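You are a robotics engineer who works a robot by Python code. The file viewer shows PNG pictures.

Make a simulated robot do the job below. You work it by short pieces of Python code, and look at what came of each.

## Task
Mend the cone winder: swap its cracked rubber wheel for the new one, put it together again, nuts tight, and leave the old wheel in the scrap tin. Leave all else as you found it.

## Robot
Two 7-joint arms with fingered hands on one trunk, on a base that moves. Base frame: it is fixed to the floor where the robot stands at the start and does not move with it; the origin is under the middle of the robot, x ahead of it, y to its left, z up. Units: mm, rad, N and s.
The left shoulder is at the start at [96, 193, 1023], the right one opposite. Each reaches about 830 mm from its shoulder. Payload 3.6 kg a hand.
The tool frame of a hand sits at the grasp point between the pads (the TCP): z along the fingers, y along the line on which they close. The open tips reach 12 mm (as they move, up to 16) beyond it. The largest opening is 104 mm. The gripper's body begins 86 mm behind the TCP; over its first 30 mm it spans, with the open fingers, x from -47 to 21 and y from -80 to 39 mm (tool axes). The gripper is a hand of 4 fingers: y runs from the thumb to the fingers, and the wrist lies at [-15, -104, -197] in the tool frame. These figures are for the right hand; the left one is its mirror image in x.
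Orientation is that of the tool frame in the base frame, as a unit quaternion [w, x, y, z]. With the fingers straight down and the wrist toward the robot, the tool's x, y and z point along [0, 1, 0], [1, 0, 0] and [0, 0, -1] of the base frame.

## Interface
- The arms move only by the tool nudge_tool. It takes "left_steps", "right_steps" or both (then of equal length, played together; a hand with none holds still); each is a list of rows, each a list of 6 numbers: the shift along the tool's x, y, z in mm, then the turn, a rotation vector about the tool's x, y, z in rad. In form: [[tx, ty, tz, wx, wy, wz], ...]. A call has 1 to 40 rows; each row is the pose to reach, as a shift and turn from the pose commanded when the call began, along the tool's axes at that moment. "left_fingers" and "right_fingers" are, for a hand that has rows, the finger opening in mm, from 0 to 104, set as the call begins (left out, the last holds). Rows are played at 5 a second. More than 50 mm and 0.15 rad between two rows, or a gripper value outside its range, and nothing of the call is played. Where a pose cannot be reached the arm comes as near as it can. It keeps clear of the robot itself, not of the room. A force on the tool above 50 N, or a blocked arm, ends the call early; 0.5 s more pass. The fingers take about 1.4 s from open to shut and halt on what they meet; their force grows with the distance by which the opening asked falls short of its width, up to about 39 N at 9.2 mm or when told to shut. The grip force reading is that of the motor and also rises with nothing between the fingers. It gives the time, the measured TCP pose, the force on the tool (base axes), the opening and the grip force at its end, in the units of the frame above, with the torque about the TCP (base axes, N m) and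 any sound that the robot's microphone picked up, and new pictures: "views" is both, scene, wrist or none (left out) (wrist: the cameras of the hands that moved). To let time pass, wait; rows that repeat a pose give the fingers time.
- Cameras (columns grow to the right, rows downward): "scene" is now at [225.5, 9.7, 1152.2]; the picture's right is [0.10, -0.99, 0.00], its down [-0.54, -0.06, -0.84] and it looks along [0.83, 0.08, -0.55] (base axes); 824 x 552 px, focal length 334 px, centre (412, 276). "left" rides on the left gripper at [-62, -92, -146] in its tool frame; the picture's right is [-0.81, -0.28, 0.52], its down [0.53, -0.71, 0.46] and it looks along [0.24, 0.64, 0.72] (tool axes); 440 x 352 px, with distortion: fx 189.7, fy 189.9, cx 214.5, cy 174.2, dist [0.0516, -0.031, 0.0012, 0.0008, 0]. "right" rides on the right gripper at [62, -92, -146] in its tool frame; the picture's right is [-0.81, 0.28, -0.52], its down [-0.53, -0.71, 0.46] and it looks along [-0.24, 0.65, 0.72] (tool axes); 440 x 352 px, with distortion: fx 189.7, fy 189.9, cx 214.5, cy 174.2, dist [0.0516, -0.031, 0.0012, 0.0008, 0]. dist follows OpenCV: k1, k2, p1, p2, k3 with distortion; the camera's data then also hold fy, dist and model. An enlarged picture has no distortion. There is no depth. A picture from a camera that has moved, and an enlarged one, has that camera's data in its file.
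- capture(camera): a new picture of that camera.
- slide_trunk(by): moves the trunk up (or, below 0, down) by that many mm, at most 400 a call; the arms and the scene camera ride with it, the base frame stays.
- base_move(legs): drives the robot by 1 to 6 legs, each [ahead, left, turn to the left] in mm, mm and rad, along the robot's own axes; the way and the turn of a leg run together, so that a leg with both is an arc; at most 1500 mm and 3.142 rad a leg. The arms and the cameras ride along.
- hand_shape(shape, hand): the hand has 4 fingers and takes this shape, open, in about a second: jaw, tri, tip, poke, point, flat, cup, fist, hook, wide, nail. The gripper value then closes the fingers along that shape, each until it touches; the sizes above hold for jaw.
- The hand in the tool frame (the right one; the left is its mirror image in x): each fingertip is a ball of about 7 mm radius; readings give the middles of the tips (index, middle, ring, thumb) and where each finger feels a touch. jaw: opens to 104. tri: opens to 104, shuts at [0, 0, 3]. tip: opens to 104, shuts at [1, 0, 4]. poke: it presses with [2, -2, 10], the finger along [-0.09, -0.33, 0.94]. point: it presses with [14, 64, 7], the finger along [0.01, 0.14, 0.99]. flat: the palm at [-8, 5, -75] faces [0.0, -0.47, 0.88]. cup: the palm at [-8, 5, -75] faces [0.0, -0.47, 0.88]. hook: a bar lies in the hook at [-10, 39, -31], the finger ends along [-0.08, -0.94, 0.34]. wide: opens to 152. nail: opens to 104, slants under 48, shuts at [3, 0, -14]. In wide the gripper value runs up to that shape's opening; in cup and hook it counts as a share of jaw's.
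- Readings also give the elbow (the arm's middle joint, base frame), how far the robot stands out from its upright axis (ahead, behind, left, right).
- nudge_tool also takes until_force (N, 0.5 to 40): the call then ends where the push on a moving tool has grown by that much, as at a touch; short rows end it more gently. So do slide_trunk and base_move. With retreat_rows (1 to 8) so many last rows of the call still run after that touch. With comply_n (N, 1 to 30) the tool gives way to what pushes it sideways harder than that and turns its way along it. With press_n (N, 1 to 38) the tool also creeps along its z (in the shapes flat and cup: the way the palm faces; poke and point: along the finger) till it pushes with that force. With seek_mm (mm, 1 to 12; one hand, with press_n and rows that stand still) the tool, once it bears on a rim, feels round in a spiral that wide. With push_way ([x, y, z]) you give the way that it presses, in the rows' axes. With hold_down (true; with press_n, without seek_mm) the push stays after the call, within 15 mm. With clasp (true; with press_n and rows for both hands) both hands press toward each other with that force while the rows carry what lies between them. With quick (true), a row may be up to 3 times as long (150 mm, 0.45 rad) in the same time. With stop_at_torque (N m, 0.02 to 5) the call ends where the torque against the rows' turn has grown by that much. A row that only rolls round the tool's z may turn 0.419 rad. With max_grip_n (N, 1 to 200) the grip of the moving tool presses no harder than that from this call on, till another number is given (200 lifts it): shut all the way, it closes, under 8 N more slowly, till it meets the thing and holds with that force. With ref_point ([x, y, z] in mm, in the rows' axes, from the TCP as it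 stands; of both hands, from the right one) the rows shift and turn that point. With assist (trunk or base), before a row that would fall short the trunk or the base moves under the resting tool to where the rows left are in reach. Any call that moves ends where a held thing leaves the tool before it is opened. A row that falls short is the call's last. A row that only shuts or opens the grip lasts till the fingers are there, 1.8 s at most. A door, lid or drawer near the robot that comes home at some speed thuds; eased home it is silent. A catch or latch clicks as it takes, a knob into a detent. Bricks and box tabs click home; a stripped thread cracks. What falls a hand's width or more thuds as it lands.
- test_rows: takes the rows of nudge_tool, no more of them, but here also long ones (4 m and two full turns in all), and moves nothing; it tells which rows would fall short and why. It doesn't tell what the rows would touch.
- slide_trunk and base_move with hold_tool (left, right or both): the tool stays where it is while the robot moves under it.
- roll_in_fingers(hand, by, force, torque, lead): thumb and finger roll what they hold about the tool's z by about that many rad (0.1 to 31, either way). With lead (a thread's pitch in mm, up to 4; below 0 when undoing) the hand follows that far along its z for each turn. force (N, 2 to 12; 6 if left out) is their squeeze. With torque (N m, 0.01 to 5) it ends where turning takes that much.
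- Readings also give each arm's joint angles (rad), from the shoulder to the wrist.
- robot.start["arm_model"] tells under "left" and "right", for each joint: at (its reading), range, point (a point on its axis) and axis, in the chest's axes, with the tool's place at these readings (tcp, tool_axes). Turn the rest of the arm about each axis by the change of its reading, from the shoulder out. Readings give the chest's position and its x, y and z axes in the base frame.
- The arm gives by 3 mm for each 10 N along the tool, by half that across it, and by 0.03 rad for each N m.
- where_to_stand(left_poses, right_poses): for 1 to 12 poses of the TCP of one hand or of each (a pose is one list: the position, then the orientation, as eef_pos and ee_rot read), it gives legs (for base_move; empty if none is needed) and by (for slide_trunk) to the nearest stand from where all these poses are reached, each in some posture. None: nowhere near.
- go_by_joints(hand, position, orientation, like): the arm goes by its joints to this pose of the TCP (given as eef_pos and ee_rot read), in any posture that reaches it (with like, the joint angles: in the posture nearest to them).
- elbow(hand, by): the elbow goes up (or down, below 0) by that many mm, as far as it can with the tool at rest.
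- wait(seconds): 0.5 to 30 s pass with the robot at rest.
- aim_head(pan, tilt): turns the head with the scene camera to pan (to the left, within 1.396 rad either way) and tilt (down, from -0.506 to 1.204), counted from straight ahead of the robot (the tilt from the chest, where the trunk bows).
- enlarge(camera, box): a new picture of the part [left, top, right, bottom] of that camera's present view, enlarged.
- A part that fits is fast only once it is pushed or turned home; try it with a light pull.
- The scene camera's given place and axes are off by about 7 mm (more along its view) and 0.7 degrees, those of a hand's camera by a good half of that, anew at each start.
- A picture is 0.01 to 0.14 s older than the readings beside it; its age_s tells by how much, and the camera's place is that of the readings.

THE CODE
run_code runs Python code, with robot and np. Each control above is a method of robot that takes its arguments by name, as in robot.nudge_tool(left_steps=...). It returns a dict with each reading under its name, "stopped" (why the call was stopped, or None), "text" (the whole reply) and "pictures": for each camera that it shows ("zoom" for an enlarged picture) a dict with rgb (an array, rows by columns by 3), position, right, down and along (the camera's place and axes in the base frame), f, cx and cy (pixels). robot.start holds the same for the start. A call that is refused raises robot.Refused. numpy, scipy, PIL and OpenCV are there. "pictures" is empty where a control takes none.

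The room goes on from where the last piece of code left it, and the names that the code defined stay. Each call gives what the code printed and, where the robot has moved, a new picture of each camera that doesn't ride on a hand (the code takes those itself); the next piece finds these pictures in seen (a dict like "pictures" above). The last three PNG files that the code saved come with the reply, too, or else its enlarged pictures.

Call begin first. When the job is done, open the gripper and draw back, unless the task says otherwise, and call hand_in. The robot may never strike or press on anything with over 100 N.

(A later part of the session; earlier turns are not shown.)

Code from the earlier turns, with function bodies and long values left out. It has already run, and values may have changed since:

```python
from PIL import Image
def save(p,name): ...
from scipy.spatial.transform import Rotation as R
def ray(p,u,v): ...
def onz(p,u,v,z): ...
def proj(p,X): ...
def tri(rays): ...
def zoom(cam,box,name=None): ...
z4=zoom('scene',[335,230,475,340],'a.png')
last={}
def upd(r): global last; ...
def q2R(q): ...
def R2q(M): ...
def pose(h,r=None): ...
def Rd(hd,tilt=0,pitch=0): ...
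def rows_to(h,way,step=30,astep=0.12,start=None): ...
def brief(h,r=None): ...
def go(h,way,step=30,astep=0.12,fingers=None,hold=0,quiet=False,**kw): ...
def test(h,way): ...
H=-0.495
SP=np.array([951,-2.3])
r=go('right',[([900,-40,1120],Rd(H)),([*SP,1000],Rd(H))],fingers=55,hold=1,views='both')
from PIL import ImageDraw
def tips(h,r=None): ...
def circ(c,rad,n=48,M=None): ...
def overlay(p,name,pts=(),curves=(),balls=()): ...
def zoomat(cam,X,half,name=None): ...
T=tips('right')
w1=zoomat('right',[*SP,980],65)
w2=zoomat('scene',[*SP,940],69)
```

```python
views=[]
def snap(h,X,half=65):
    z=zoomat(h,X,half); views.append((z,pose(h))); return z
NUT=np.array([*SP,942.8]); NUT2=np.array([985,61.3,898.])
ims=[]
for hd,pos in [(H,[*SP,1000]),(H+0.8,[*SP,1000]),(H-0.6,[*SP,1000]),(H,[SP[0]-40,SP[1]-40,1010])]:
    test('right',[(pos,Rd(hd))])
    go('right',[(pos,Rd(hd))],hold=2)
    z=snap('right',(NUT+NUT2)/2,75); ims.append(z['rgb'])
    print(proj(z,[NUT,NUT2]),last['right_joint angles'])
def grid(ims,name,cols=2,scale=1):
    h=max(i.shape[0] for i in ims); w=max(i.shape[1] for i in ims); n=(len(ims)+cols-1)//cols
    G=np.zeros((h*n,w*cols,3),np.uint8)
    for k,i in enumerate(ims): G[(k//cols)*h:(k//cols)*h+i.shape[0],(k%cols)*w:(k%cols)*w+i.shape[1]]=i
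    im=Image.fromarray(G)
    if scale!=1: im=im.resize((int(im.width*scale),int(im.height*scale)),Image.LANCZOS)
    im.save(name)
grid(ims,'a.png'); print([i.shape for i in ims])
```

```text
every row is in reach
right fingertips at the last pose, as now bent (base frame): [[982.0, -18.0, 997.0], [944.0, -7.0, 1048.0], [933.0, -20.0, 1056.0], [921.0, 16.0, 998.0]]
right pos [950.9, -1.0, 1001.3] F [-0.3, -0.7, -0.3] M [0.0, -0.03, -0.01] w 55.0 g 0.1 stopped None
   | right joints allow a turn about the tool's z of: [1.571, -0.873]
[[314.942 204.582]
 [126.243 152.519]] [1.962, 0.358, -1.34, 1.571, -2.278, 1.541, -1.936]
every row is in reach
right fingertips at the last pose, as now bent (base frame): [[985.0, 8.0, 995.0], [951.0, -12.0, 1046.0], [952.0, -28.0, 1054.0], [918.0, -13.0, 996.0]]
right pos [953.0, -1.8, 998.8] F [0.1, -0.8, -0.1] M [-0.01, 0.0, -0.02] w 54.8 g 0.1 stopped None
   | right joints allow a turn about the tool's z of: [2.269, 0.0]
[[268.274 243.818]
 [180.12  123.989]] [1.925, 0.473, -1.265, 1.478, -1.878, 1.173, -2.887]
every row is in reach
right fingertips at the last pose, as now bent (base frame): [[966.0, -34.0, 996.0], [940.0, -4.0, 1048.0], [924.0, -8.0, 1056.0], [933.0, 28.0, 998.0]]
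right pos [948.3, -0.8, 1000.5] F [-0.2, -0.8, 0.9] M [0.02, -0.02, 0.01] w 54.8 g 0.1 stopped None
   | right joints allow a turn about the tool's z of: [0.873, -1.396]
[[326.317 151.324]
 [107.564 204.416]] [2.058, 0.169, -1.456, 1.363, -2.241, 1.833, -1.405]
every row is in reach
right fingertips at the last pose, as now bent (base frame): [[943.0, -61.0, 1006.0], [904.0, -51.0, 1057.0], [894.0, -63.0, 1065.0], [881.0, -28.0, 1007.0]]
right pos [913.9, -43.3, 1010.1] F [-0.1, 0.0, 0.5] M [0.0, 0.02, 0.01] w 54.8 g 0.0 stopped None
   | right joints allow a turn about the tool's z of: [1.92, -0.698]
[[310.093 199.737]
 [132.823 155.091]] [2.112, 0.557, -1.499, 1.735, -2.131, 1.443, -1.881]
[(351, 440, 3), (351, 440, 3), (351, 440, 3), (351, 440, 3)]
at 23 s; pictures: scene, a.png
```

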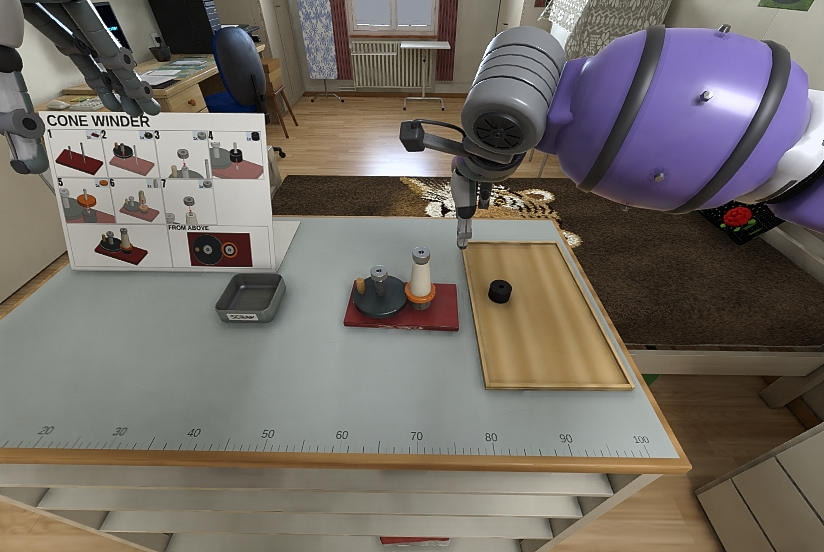

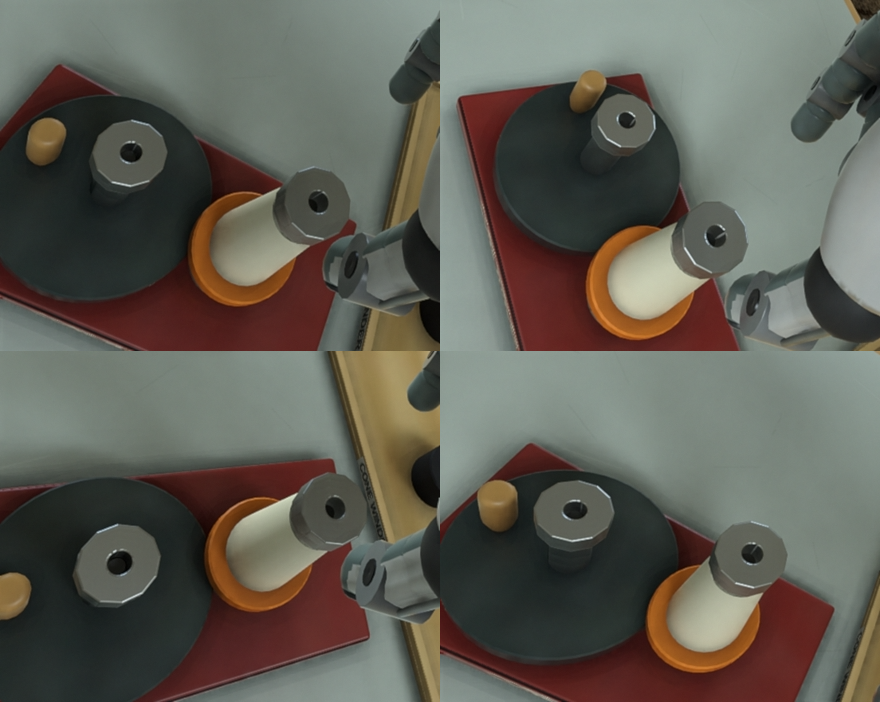

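```python
obs={'n1':[(318,201),(276,236),(336,157),(312,202)],'n2':[(131,152),(187,119),(119,211),(135,158)]}
for k,o in obs.items():
    print(k,tri([ray(v[0],*uv) for v,uv in zip(views,o)]))
for v in views:
    z,(p,M)=v
    print(M.T@(z['position']-p), M.T@z['along'], z['age_s'], p, R.from_matrix(M).as_euler('zyx'))
# scene ray with the thumb-based correction
o,d=ray(w2,412,270); o=o-2.2*w2['right']-6.6*w2['down']
print(tri([(o,d)]+[ray(v[0],*uv) for v,uv in zip(views,obs['n1'])]))
```

```text
n1 (array([948.615,  -0.111, 951.888]), [np.float64(1.7132132421664439), np.float64(2.1874758583607443), np.float64(1.3327154975161717), np.float64(2.305282794140653)])
n2 (array([980.56 ,  60.658, 909.369]), [np.float64(1.0149518877721098), np.float64(2.430616469315311), np.float64(1.3289369025295363), np.float64(2.13530283027038)])
[  64.267  -91.349 -145.691] [-0.244  0.644  0.725] 0.042 [ 950.9   -1.  1001.3] [-1.078  0.004 -3.141]
[  62.258  -90.999 -147.665] [-0.245  0.644  0.725] 0.038 [953.   -1.8 998.8] [-1.87  -0.001  3.137]
[  62.672  -91.766 -147.359] [-0.242  0.645  0.725] 0.016 [ 948.3   -0.8 1000.5] [-0.474 -0.004  3.141]
[  61.623  -93.191 -146.996] [-0.242  0.642  0.727] 0.012 [ 913.9  -43.3 1010.1] [-1.079  0.006 -3.14 ]
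(array([948.522,   0.522, 952.779]), [np.float64(1.309688174618937), np.float64(1.5045333279900681), np.float64(2.1671828674557285), np.float64(1.1274633399194574), np.float64(2.696789585148039)])
at 23 s; pictures: none, as the robot has not moved
```

```python
SP=np.array([948.5,0.3])
go('right',[([*SP,1000],Rd(H))],fingers=0,hold=4,max_grip_n=5)
print(last['right_fingertips'])
go('right',[([*SP,975],Rd(H))],hold=1)
r=go('right',[([*SP,952],Rd(H))],step=2,until_force=2.5)
print(tips('right'))
w1=zoomat('right',[*SP,955],50); T=tips('right'); overlay(w1,'a.png',pts=[[*SP,952]],curves=[circ([*SP,952],15)],balls=[T[0],T[3]])
w2=zoomat('scene',[*SP,940],69,'b.png')
```

```text
right pos [947.8, -1.9, 999.2] F [-0.2, 0.2, -0.1] M [0.0, 0.0, -0.01] w 12.3 g 0.0 stopped None
   | right joints allow a turn about the tool's z of: [1.571, -0.873]
[[1.2, 9.4, 4.7], [-8.9, -4.6, -46.8], [-25.2, -6.5, -55.4], [0.2, -18.9, 2.9]]
right pos [946.3, 1.4, 974.6] F [0.1, -0.8, -0.5] M [0.0, -0.03, -0.01] w 0.0 g 5.2 stopped None
   | right joints allow a turn about the tool's z of: [1.571, -0.873]
right pos [949.0, 0.0, 962.8] F [0.1, -0.1, 0.6] M [0.02, -0.04, -0.02] w 0.0 g 4.9 stopped stopped in row 9 (right hand): the force on the tool changed by as much as was asked; the commanded pose now lies on the row's line, as far along as the tool got
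   | right joints allow a turn about the tool's z of: [1.571, -0.873]
   | stopped in row 9 (right hand): the force on the tool changed by as much as was asked; the commanded pose now lies on the row's line, as far along as the tool got
[[ 952.318    0.451  958.79 ]
 [ 942.503   -6.534 1019.941]
 [ 931.971  -18.985 1026.413]
 [ 943.061    3.106  960.203]]
at 28 s; pictures: scene, a.png, b.png
```

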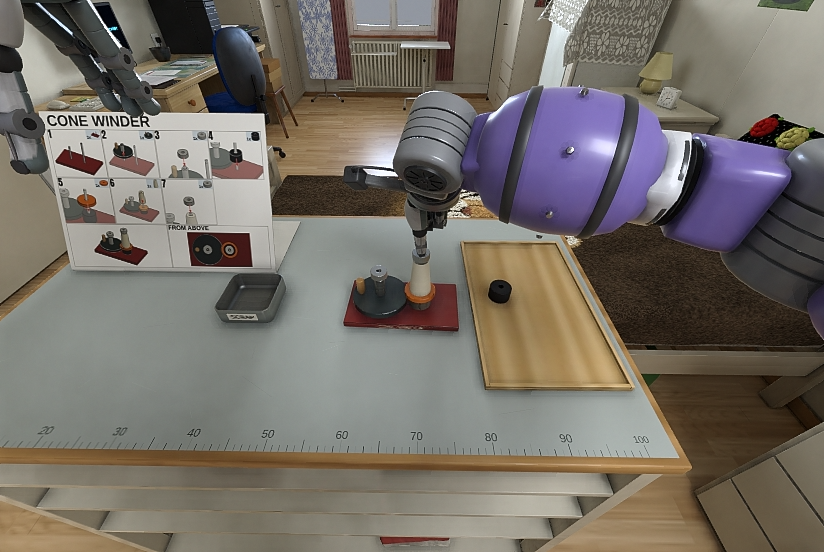

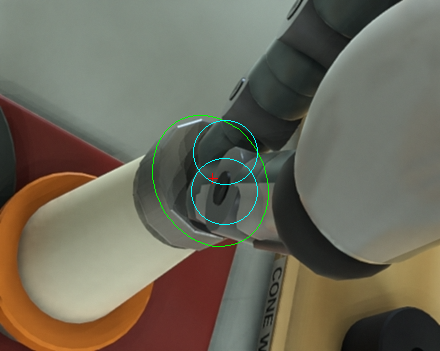

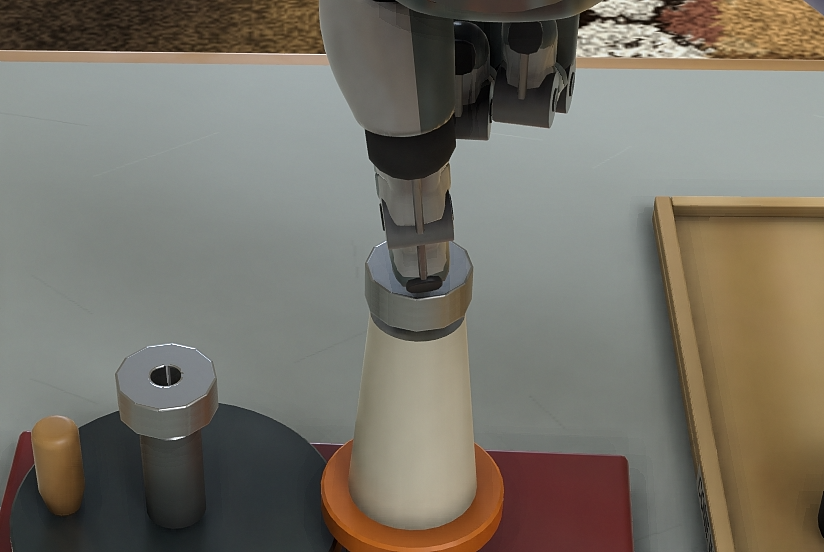

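```python
cmd={}
def resync(h): cmd[h]=pose(h)
def blend(h,k=0.35):
    p,M=pose(h); pc,Mc=cmd[h]
    cmd[h]=(pc+k*(p-pc), Mc@R.from_rotvec(k*R.from_matrix(Mc.T@M).as_rotvec()).as_matrix())
def go(h,way,step=30,astep=0.12,fingers=None,hold=0,quiet=False,free=True,**kw):
    if h not in cmd: resync(h)
    rows=rows_to(h,way,step,astep,start=cmd[h]); rows+= [rows[-1]]*hold
    a={h+'_steps':rows}
    if fingers is not None: a[h+'_fingers']=fingers
    r=upd(robot.nudge_tool(**a,**kw))
    if r['stopped'] or any(k in kw for k in ('press_n','comply_n','seek_mm')): resync(h)
    else:
        p0,R0=cmd[h]; e=np.array(rows[-1])
        cmd[h]=(p0+R0@e[:3],R0@R.from_rotvec(e[3:]).as_matrix())
        err=np.linalg.norm(pose(h)[0]-cmd[h][0])
        if err>6: print('!! off by',pose(h)[0]-cmd[h][0]); 
        if free: blend(h)
    if not quiet: brief(h)
    return r
def brief(h,r=None):
    r=r or last
    print(h,'pos',r[h+'_eef_pos'],'F',r[h+'_wrist_force'],'M',r[h+'_moment'],'w',r[h+'_width'],'g',r[h+'_gripper_force'])
    keys=('clock','left_','right_','trunk travel','robot x','stands out','chest ','head pan','right joints allow','left joints allow')
    for ln in r['text'].split('\n'):
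        if not ln.startswith(keys) or 'touch' in ln: print('   |',ln)
def stay(h,n=3,**kw): return go(h,[cmd[h]],hold=n-1,**kw)
resync('right')
go('right',[([*SP,975],Rd(H))],hold=1)
stay('right',5,fingers=46,max_grip_n=200)
go('right',[([*SP,949],Rd(H))],step=6,hold=2,until_force=4)
print(last['right_fingertips'])
w1=zoomat('right',[*SP,950],50); T=tips('right'); overlay(w1,'a.png',pts=[[*SP,951.5]],curves=[circ([*SP,951.5],15)],balls=[T[0],T[3]])
stay('right',6,fingers=0,max_grip_n=5,free=False)
print(last['right_fingertips'],tips('right'))
w2=zoomat('scene',[*SP,920],69,'b.png')
w1=zoomat('right',[*SP,950],50,'c.png')
```

```text
right pos [947.4, 0.3, 974.7] F [-0.7, 0.4, 0.0] M [0.01, -0.02, 0.01] w 0.0 g 5.3
right pos [947.5, 0.3, 974.8] F [0.6, -0.3, 0.1] M [-0.01, 0.0, 0.0] w 45.8 g 0.0
right pos [948.8, 1.7, 948.1] F [-0.1, 0.2, -0.2] M [0.01, 0.02, -0.03] w 45.8 g 0.0
[[0.6, 30.6, 4.3], [-9.1, -3.8, -47.0], [-24.6, -7.8, -54.2], [-0.1, -31.4, 3.5]]
right pos [949.0, 1.1, 948.4] F [1.9, -0.3, -0.9] M [0.0, -0.03, 0.03] w 24.2 g 3.8
   | right_touch: [[-0.2, 14.8, 3.5], -, -, [-1.1, -13.9, 2.4]]
[[0.8, 20.6, 3.4], [-8.1, -3.8, -53.5], [-24.9, -6.5, -61.0], [-0.4, -20.2, 3.0]] [[ 967.531   -7.942  945.023]
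 [ 941.727   -4.292 1001.882]
 [ 931.384  -17.82  1009.35 ]
 [ 931.022   10.312  945.379]]
at 35 s; pictures: scene, a.png, b.png, c.png
```

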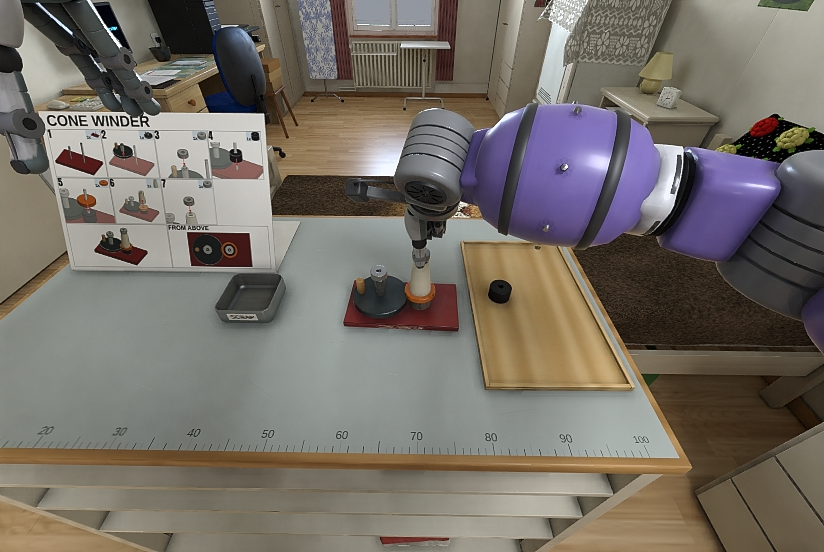

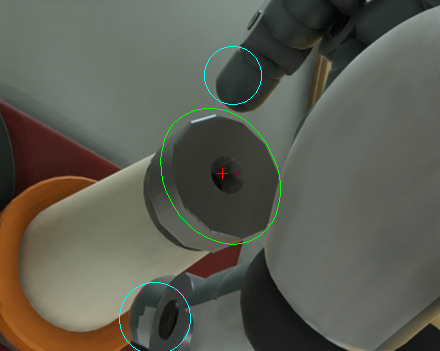

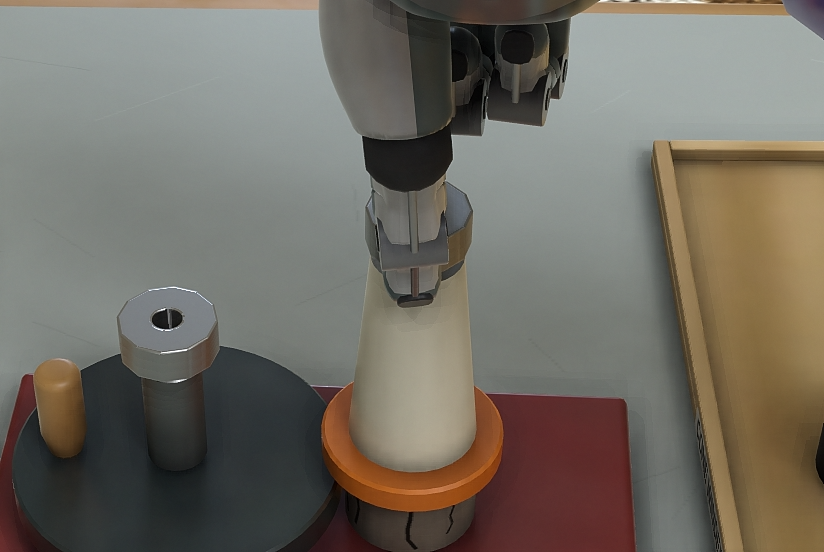

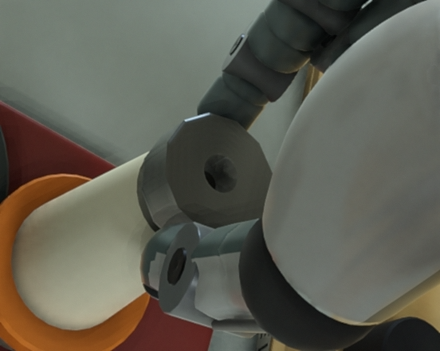

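```python
before=w2
r=upd(robot.roll_in_fingers(hand='right',by=-1.5,force=8,lead=-1.25)); brief('right'); resync('right')
w2=zoomat('scene',[*SP,900],90,'b.png')
w1=zoomat('right',[*SP,950],50,'c.png')
```

```text
right pos [946.3, 4.5, 949.2] F [0.2, 0.3, 0.3] M [-0.02, 0.05, -0.03] w 40.7 g 0.1
   | fingers rolled: -1.501
   | strokes: 4
at 67 s; pictures: scene, b.png, c.png
```

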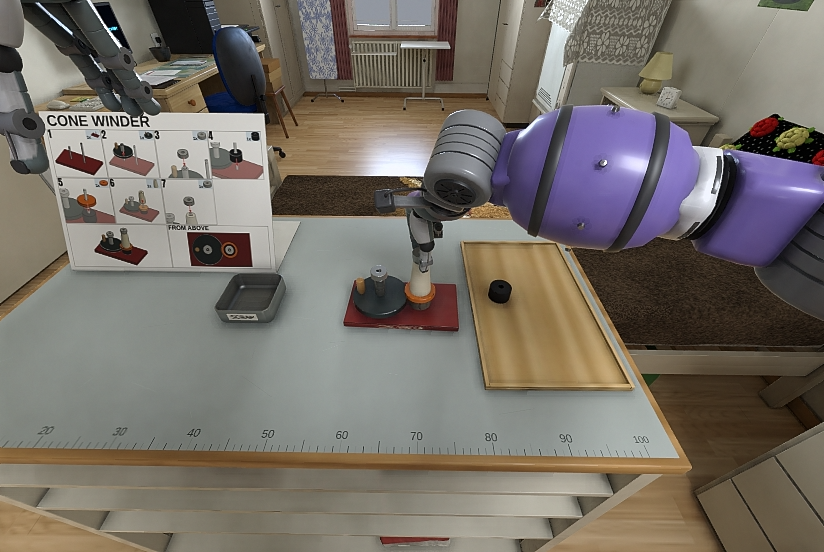

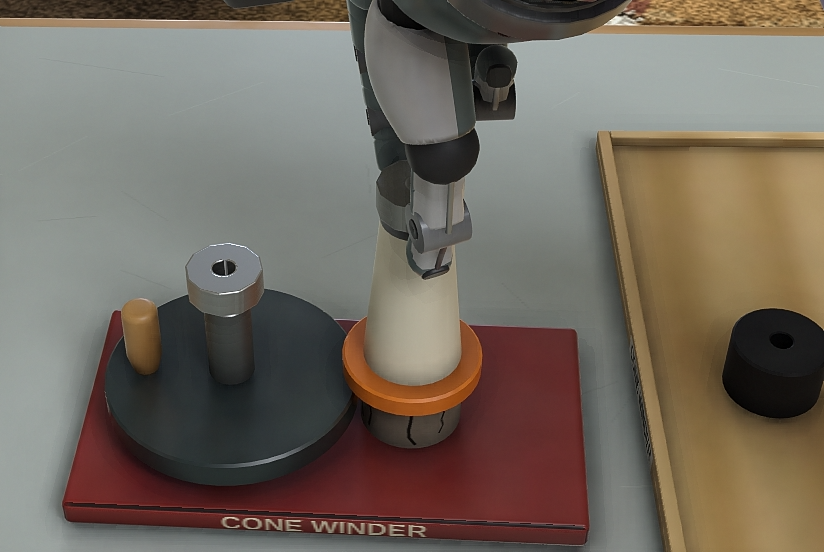

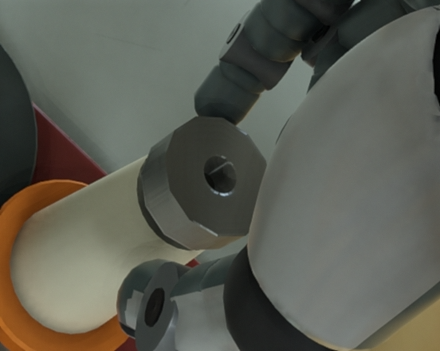

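```python
def eul(h):
    p,M=pose(h); return np.arctan2(M[1,1],M[0,1]), M[:,2]
print(eul('right'),last['right_fingertips'],tips('right'))
r=upd(robot.roll_in_fingers(hand='right',by=-6.0,force=8,lead=-1.25)); brief('right'); resync('right')
print(eul('right'),last['right_fingertips'],tips('right'))
w2=zoomat('scene',[*SP,900],90,'b.png')
w1=zoomat('right',[*SP,950],50,'c.png')
```

```text
(np.float64(-0.20821491499671227), array([ 0.009,  0.002, -1.   ])) [[-0.5, 26.5, 4.2], [-10.2, -4.0, -48.8], [-25.2, -6.8, -55.8], [-0.2, -26.5, 2.1]] [[ 972.16    -1.459  945.214]
 [ 939.852   -4.747  997.928]
 [ 933.952  -18.858 1004.849]
 [ 920.35     9.786  946.884]]
right pos [935.2, 8.5, 950.4] F [0.1, 0.9, -0.1] M [0.02, 0.01, 0.02] w 55.4 g 0.1
   | fingers rolled: -5.428
   | strokes: 6
(np.float64(0.0635644740285272), array([ 0.028,  0.009, -1.   ])) [[0.1, 35.6, 3.9], [-10.2, -4.0, -48.8], [-25.2, -6.8, -55.8], [-0.7, -34.8, 3.1]] [[ 970.816   10.897  947.519]
 [ 930.493   -2.391  998.987]
 [ 928.46   -17.603 1005.791]
 [ 900.616    5.621  946.303]]
at 148 s; pictures: scene, b.png, c.png
```

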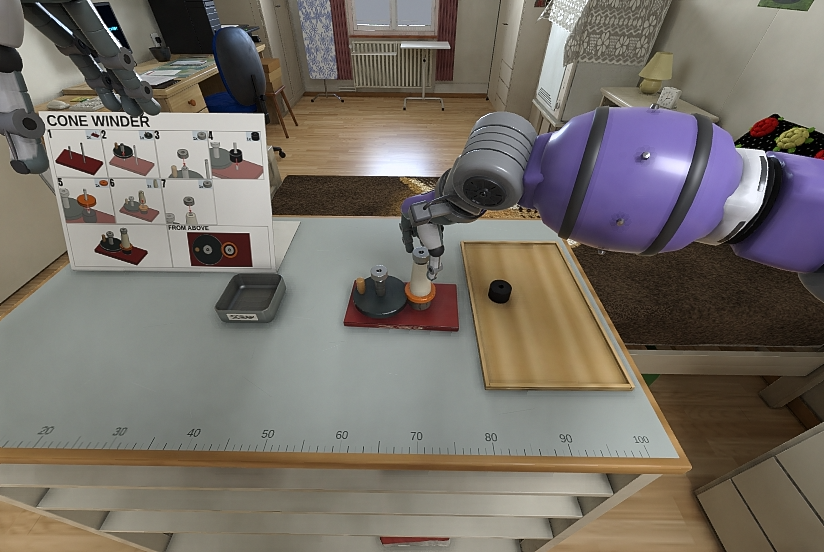

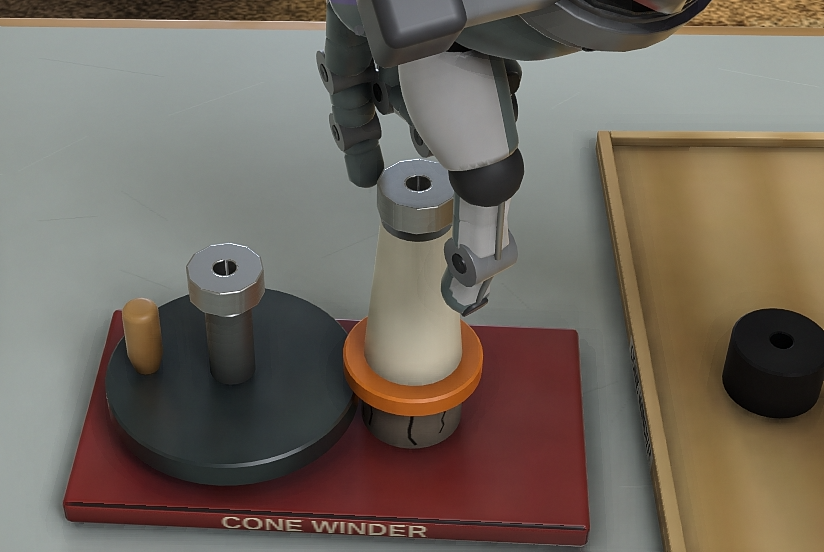

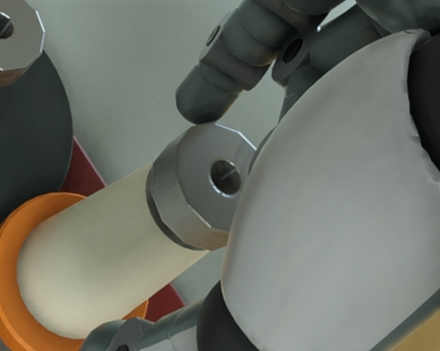

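```python
p,M=pose('right')
go('right',[([p[0],p[1],985],M),([*SP,1000],Rd(H))],hold=2)
SOFF=np.array([-2.4,2.8,8.7])
def cor(p):
    q=dict(p); q['position']=np.array(p['position'])+SOFF; return q
NUT2=np.array([985.0,61.3,898.07])+SOFF
w3=zoomat('scene',[*SP,920],69); overlay(cor(w3),'b.png',pts=[[*SP,951.5],NUT2],curves=[circ([*SP,951.5],14.5)])
overlay(cor(z4),'a.png',pts=[[*SP,951.5],NUT2],curves=[circ([*SP,951.5],14.5)])
w1=zoomat('right',[*SP,950],40,'c.png')
```

```text
right pos [948.6, 1.2, 1001.3] F [-0.4, 0.2, 0.3] M [-0.01, 0.04, 0.03] w 55.4 g 0.0
at 150 s; pictures: scene, b.png, a.png, c.png
```

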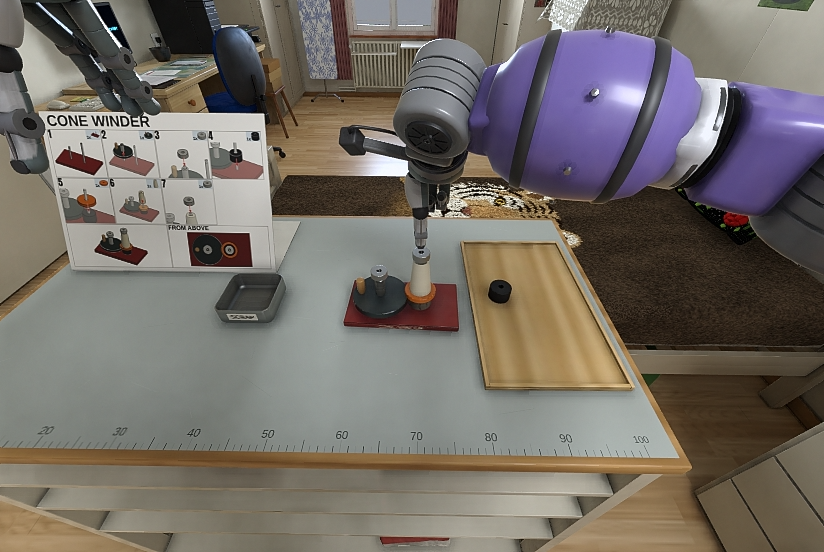

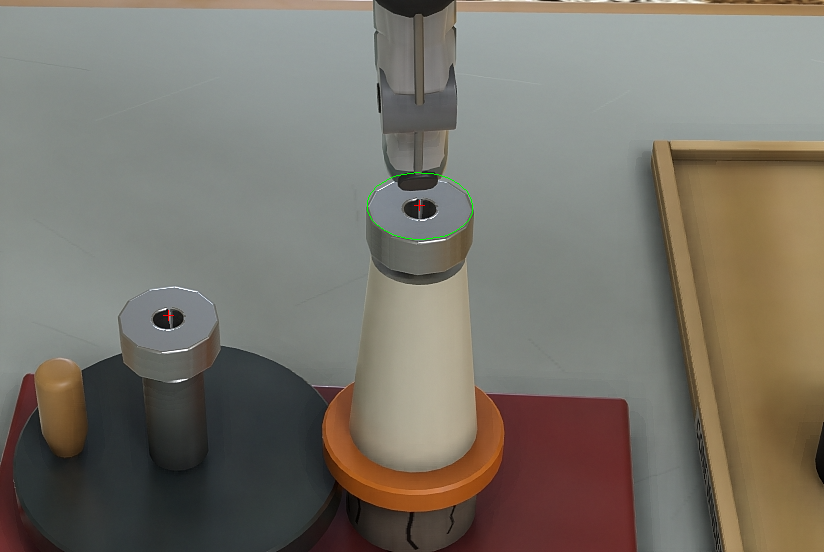

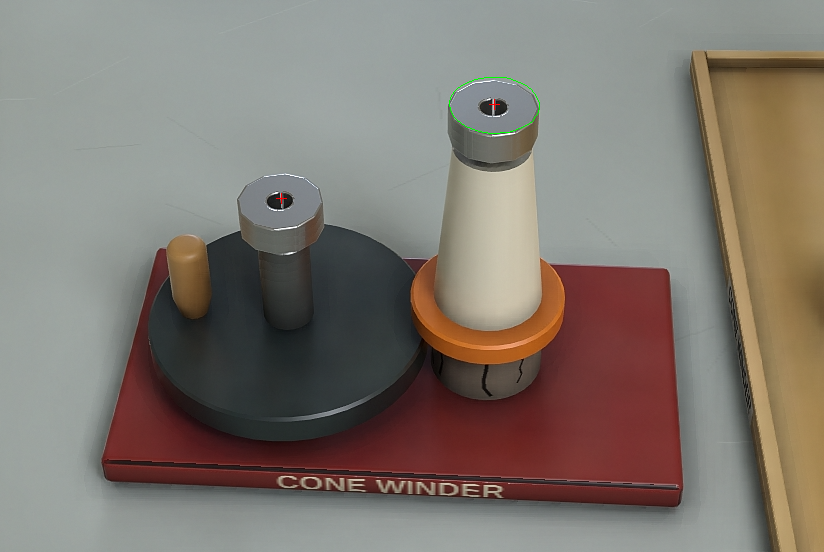

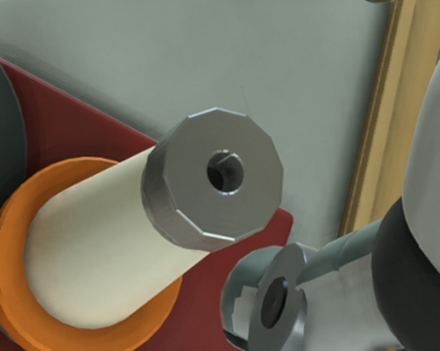

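```python
SP=np.array([948.7,0.7])
h0=H-0.5
go('right',[([*SP,985],Rd(h0))],fingers=46,hold=2)
go('right',[([*SP,949],Rd(h0))],step=8,hold=2,until_force=4)
stay('right',6,fingers=0,max_grip_n=20,free=False)
print(last['right_fingertips'],tips('right')[[0,3]].mean(0))
ims=[zoomat('right',[*SP,950],40)['rgb']]
for k in range(1,4):
    go('right',[([*SP,949],Rd(h0+0.12*k))],astep=0.04,hold=2,free=False,stop_at_torque=0.6)
    print(eul('right'),last['right_fingertips'][0],last['right_fingertips'][3])
    ims.append(zoomat('right',[*SP,950],40)['rgb'])
    if last['stopped']: break
grid(ims,'a.png')
w2=zoomat('scene',[*SP,900],90,'b.png')
```

```text
right pos [948.8, -0.1, 982.8] F [-0.8, 0.4, -0.4] M [-0.01, 0.01, 0.01] w 45.7 g 0.1
right pos [949.3, 0.1, 947.9] F [-0.4, -0.3, 0.7] M [0.01, 0.01, 0.01] w 45.7 g 0.0
right pos [948.9, 0.1, 948.0] F [-0.9, -0.5, 0.3] M [-0.04, -0.01, -0.05] w 24.5 g 20.0
   | right_touch: [[3.7, 16.1, 3.8], -, -, [0.5, -11.8, 2.3]]
[[4.8, 19.1, 4.1], [-9.3, -3.1, -56.8], [-25.0, -5.3, -65.0], [0.9, -17.4, 2.8]] [951.759   0.92  944.55 ]
right pos [949.7, 0.5, 947.9] F [3.8, 0.4, 0.3] M [-0.03, -0.05, -0.03] w 23.6 g 19.7
   | right_touch: [[1.2, 16.0, 3.7], -, -, [4.6, -11.7, 2.3]]
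(np.float64(-0.872912030657286), array([-0.001,  0.002, -1.   ])) [2.0, 20.3, 4.6] [6.0, -15.9, 1.7]
right pos [949.5, 2.5, 949.0] F [4.7, 2.0, 0.2] M [-0.05, -0.01, -0.13] w 21.7 g 19.9
   | right_touch: [[0.0, 15.9, 4.4], -, -, [4.2, -10.9, 1.7]]
(np.float64(-0.7500017448125776), array([ 0.009,  0.004, -1.   ])) [0.5, 19.7, 4.7] [7.0, -14.5, 1.3]
!! off by [-0.6 11.   1.4]
right pos [948.1, 11.7, 950.4] F [-0.6, 14.8, 0.3] M [-0.04, 0.02, -0.01] w 11.3 g 20.2
   | right_touch: [[-0.7, -1.5, 1.2], -, -, -]
(np.float64(-0.6238312485496439), array([ 0.006,  0.005, -1.   ])) [3.6, -2.7, -3.0] [-1.9, -6.2, 0.2]
at 161 s; pictures: scene, a.png, b.png
```

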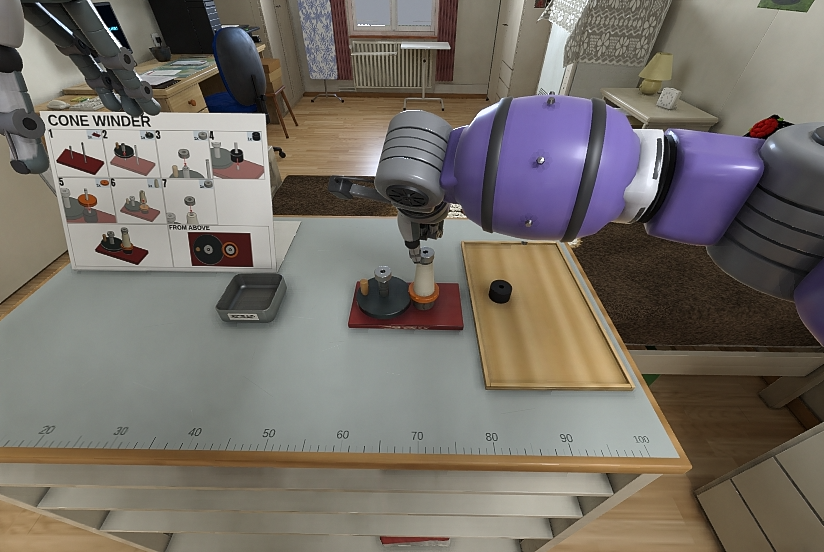

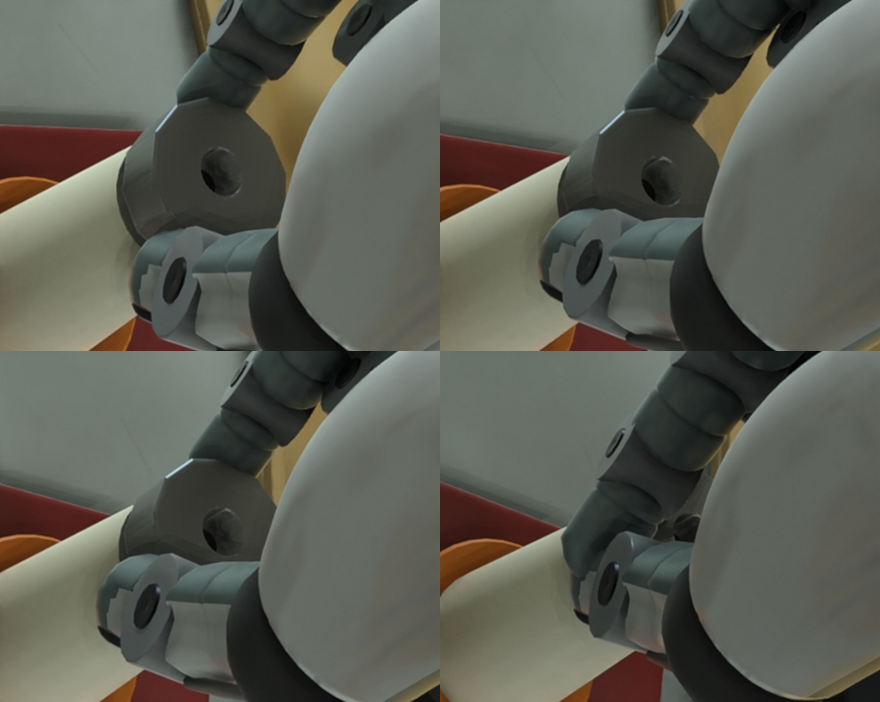

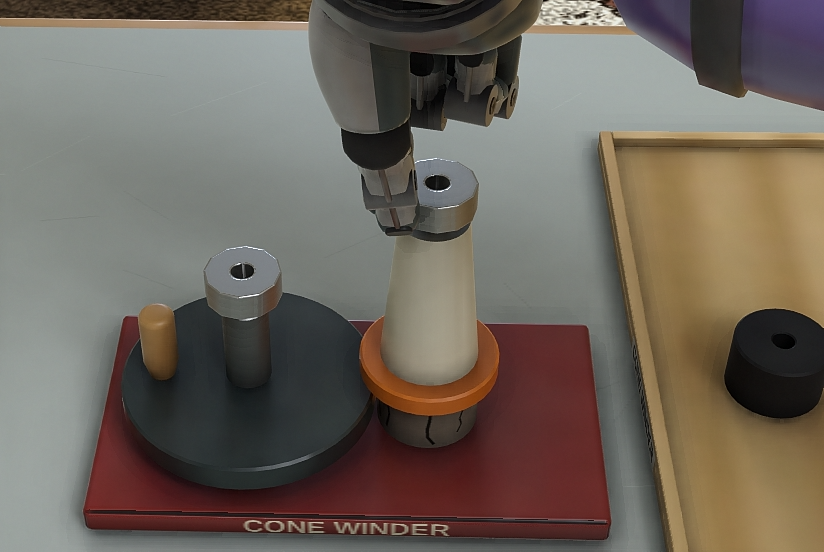

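```python
p,M=pose('right')
go('right',[(p+np.array([2,6,0]),M)],step=5,hold=2,free=False)
go('right',[(p+np.array([2,6,45]),M)],step=15,hold=1)
stay('right',4,fingers=60)
upd(robot.hand_shape(shape='tri',hand='right'))
go('right',[([*SP,1000],Rd(H))],hold=2,fingers=50)
print(last['right_fingertips'])
w3=zoomat('scene',[*SP,900],90,'b.png')
w1=zoomat('right',[*SP,950],60,'c.png')
```

```text
right pos [950.1, 15.6, 951.0] F [-0.6, 0.2, 0.4] M [0.01, 0.01, 0.0] w 0.8 g 20.1
   | stopped in row 5 (right hand): the held thing left the tool; the commanded pose is now the measured one
right pos [948.1, 21.9, 996.4] F [0.3, -0.6, 0.2] M [0.02, -0.03, -0.04] w 0.0 g 20.0
right pos [948.2, 21.7, 996.2] F [0.4, -0.1, -0.5] M [0.04, 0.02, 0.02] w 58.6 g 0.1
right pos [949.3, 0.7, 999.9] F [0.0, 0.7, 0.2] M [0.02, 0.02, -0.04] w 53.1 g 0.1
[[8.8, 32.5, 3.7], [-9.4, 33.0, 3.8], [-25.1, -6.9, -56.0], [-0.8, -35.4, 3.1]]
at 167 s; pictures: scene, b.png, c.png
```

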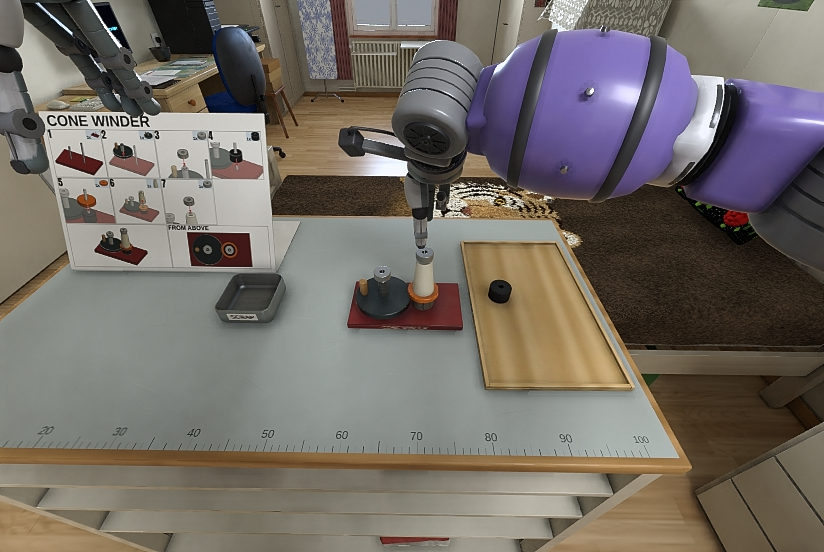

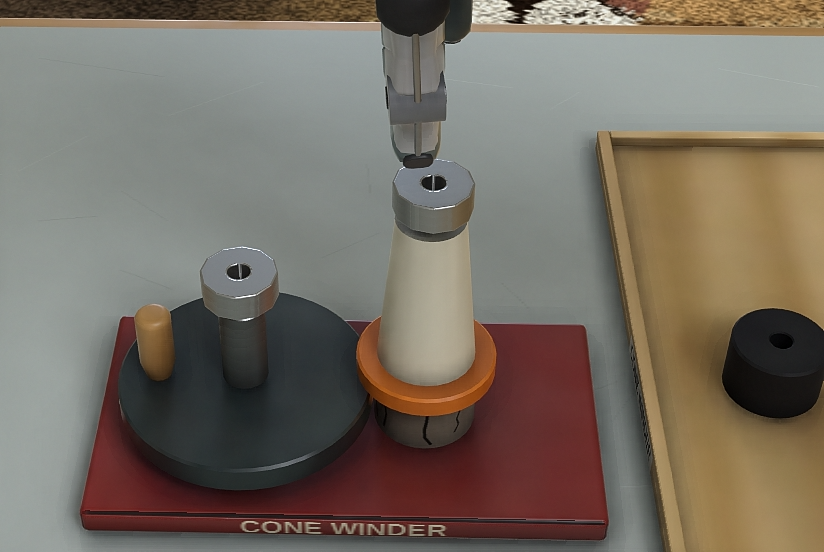

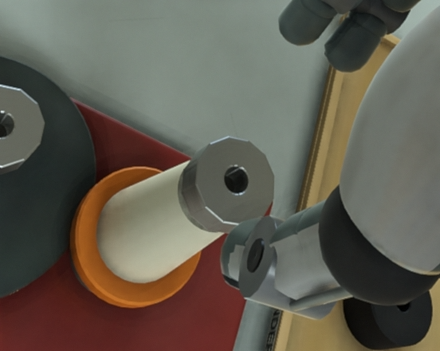

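```python
a=onz(cor(w3),434,182,951.5); b=onz(w1,236,178,951.5); c=onz(cor(w3),239,270,NUT2[2]); print(a,b,c)
SP=a[:2]*0.6+b[:2]*0.4; print(SP)
h0=H-0.5
go('right',[([*SP,985],Rd(h0))],fingers=46,hold=2)
go('right',[([*SP,949],Rd(h0))],step=8,hold=2,until_force=4)
stay('right',7,fingers=0,max_grip_n=8,free=False)
print(last['right_fingertips'],tips('right'))
def centre3(h):
    T=tips(h)[[0,1,3],:2]
    A=2*(T[1:]-T[0]); b=(T[1:]**2).sum(1)-(T[0]**2).sum()
    c=np.linalg.solve(A,b); return c,np.linalg.norm(T[0]-c)
print(centre3('right'))
w1=zoomat('right',[*SP,950],40,'a.png')
w2=zoomat('scene',[*SP,900],90,'b.png')
```

```text
[945.545  -4.435 951.5  ] [947.909  -4.832 951.5  ] [978.066  60.282 906.77 ]
[946.49   -4.593]
right pos [947.6, -5.8, 985.2] F [0.0, 0.1, -0.2] M [0.0, 0.0, 0.01] w 46.2 g 0.1
right pos [948.0, -4.7, 948.6] F [-1.4, -0.3, 0.1] M [0.02, 0.0, 0.02] w 46.2 g 0.0
right pos [948.0, -5.0, 948.7] F [-0.4, -1.5, -0.6] M [0.0, 0.02, -0.01] w 23.5 g 5.4
   | right_touch: [[7.0, 13.7, 4.0], [-7.0, 12.6, 3.8], -, [0.2, -13.3, 3.6]]
[[9.1, 17.6, 4.3], [-7.4, 18.0, 4.0], [-24.4, -5.9, -64.6], [0.3, -20.3, 3.0]] [[ 965.219  -14.815  944.429]
 [ 951.597  -24.135  944.739]
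 [ 924.285  -13.214 1013.302]
 [ 937.199   12.184  945.661]]
(array([948.153,  -4.487]), np.float64(19.947409621074847))
at 174 s; pictures: scene, a.png, b.png
```

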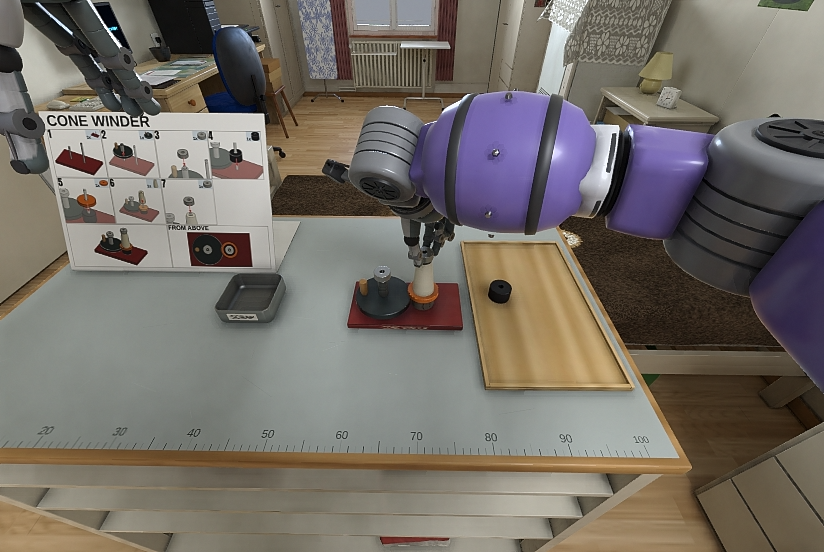

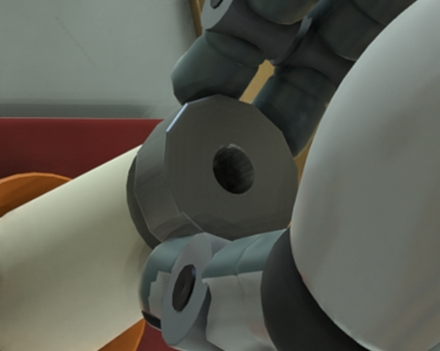

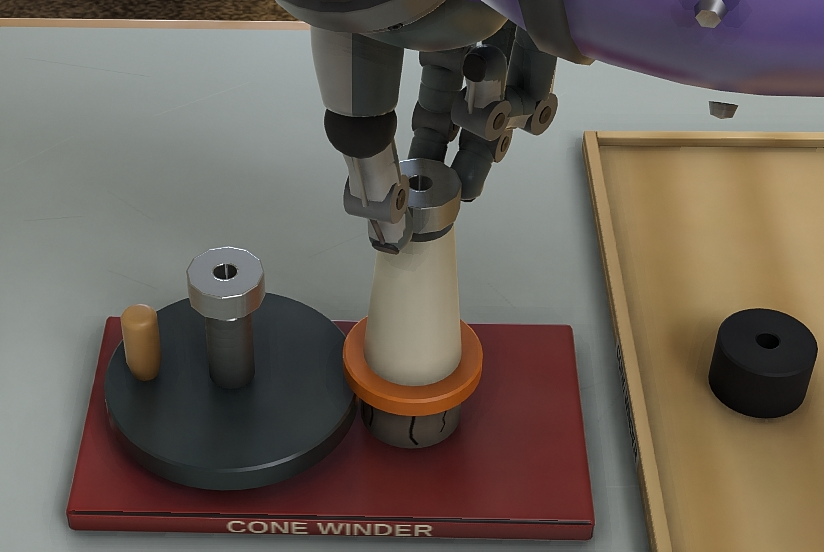

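```python
SP=np.array([948.0,-4.6])
go('right',[([*SP,949],Rd(h0))],hold=4,fingers=0,max_grip_n=18,free=False)
print(last['right_fingertips'])
ims=[zoomat('right',[*SP,950],40)['rgb']]
for k in range(1,6):
    go('right',[([*SP,949],Rd(h0+0.08*k))],astep=0.04,hold=2,free=False,stop_at_torque=0.5)
    print(eul('right')[0],last['right_fingertips'],centre3('right'))
    ims.append(zoomat('right',[*SP,950],40)['rgb'])
    if last['stopped'] or np.linalg.norm(last['right_wrist_force'])>4 or abs(last['right_fingertips'][3][0])>5: break
grid(ims,'a.png',cols=3)
w2=zoomat('scene',[*SP,900],90,'b.png')
```

```text
right pos [946.4, -5.9, 948.1] F [-3.5, -0.3, -0.3] M [0.02, 0.01, -0.01] w 21.8 g 17.3
   | right_touch: [[8.6, 12.0, 4.5], [-6.5, 12.7, 4.3], -, [-0.3, -15.2, 2.3]]
[[9.6, 17.4, 4.1], [-8.0, 15.9, 3.6], [-25.3, -3.9, -65.2], [-1.0, -19.2, 3.2]]
right pos [946.0, -6.0, 947.9] F [-3.8, 0.9, 0.0] M [-0.02, 0.0, -0.02] w 21.1 g 18.0
   | right_touch: [[6.1, 13.2, 4.6], [-7.1, 12.1, 3.2], -, [1.5, -14.1, 2.7]]
-0.9152820609223513 [[7.9, 18.6, 3.9], [-9.1, 15.8, 2.3], [-25.3, -3.9, -65.2], [0.0, -18.4, 2.7]] (array([947.995,  -5.073]), np.float64(19.00538273664461))
right pos [945.9, -6.1, 947.8] F [-1.3, -0.4, 0.5] M [0.02, -0.04, -0.09] w 21.1 g 17.9
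   | right_touch: [[6.3, 13.5, 4.2], [-8.7, 11.4, 2.8], -, [1.9, -13.2, 2.2]]
-0.8361613853885292 [[7.9, 18.6, 3.9], [-9.1, 15.8, 2.3], [-25.3, -3.9, -65.2], [0.0, -18.4, 2.7]] (array([947.822,  -5.016]), np.float64(19.00599507718647))
right pos [945.6, -6.1, 947.7] F [-0.7, -0.9, 0.4] M [0.0, -0.02, -0.08] w 21.1 g 18.3
   | right_touch: [[6.5, 13.4, 4.0], [-7.2, 11.9, 2.6], -, [-0.4, -12.6, 1.9]]
-0.7589110907495948 [[7.9, 18.6, 3.9], [-9.8, 15.8, 3.0], [-25.3, -3.9, -65.2], [0.9, -18.8, 2.0]] (array([947.071,  -5.132]), np.float64(19.220483131164507))
right pos [945.7, -6.0, 947.5] F [-3.0, -2.7, 0.2] M [0.0, 0.0, -0.17] w 21.1 g 18.2
   | right_touch: [[6.2, 14.0, 3.5], [-8.4, 12.2, 2.9], -, [-0.6, -12.9, 2.4]]
-0.679290213996536 [[7.9, 18.6, 3.9], [-9.7, 15.3, 3.1], [-25.3, -3.9, -65.2], [0.9, -18.8, 2.0]] (array([947.331,  -4.474]), np.float64(19.15393669232368))
at 179 s; pictures: scene, a.png, b.png
```

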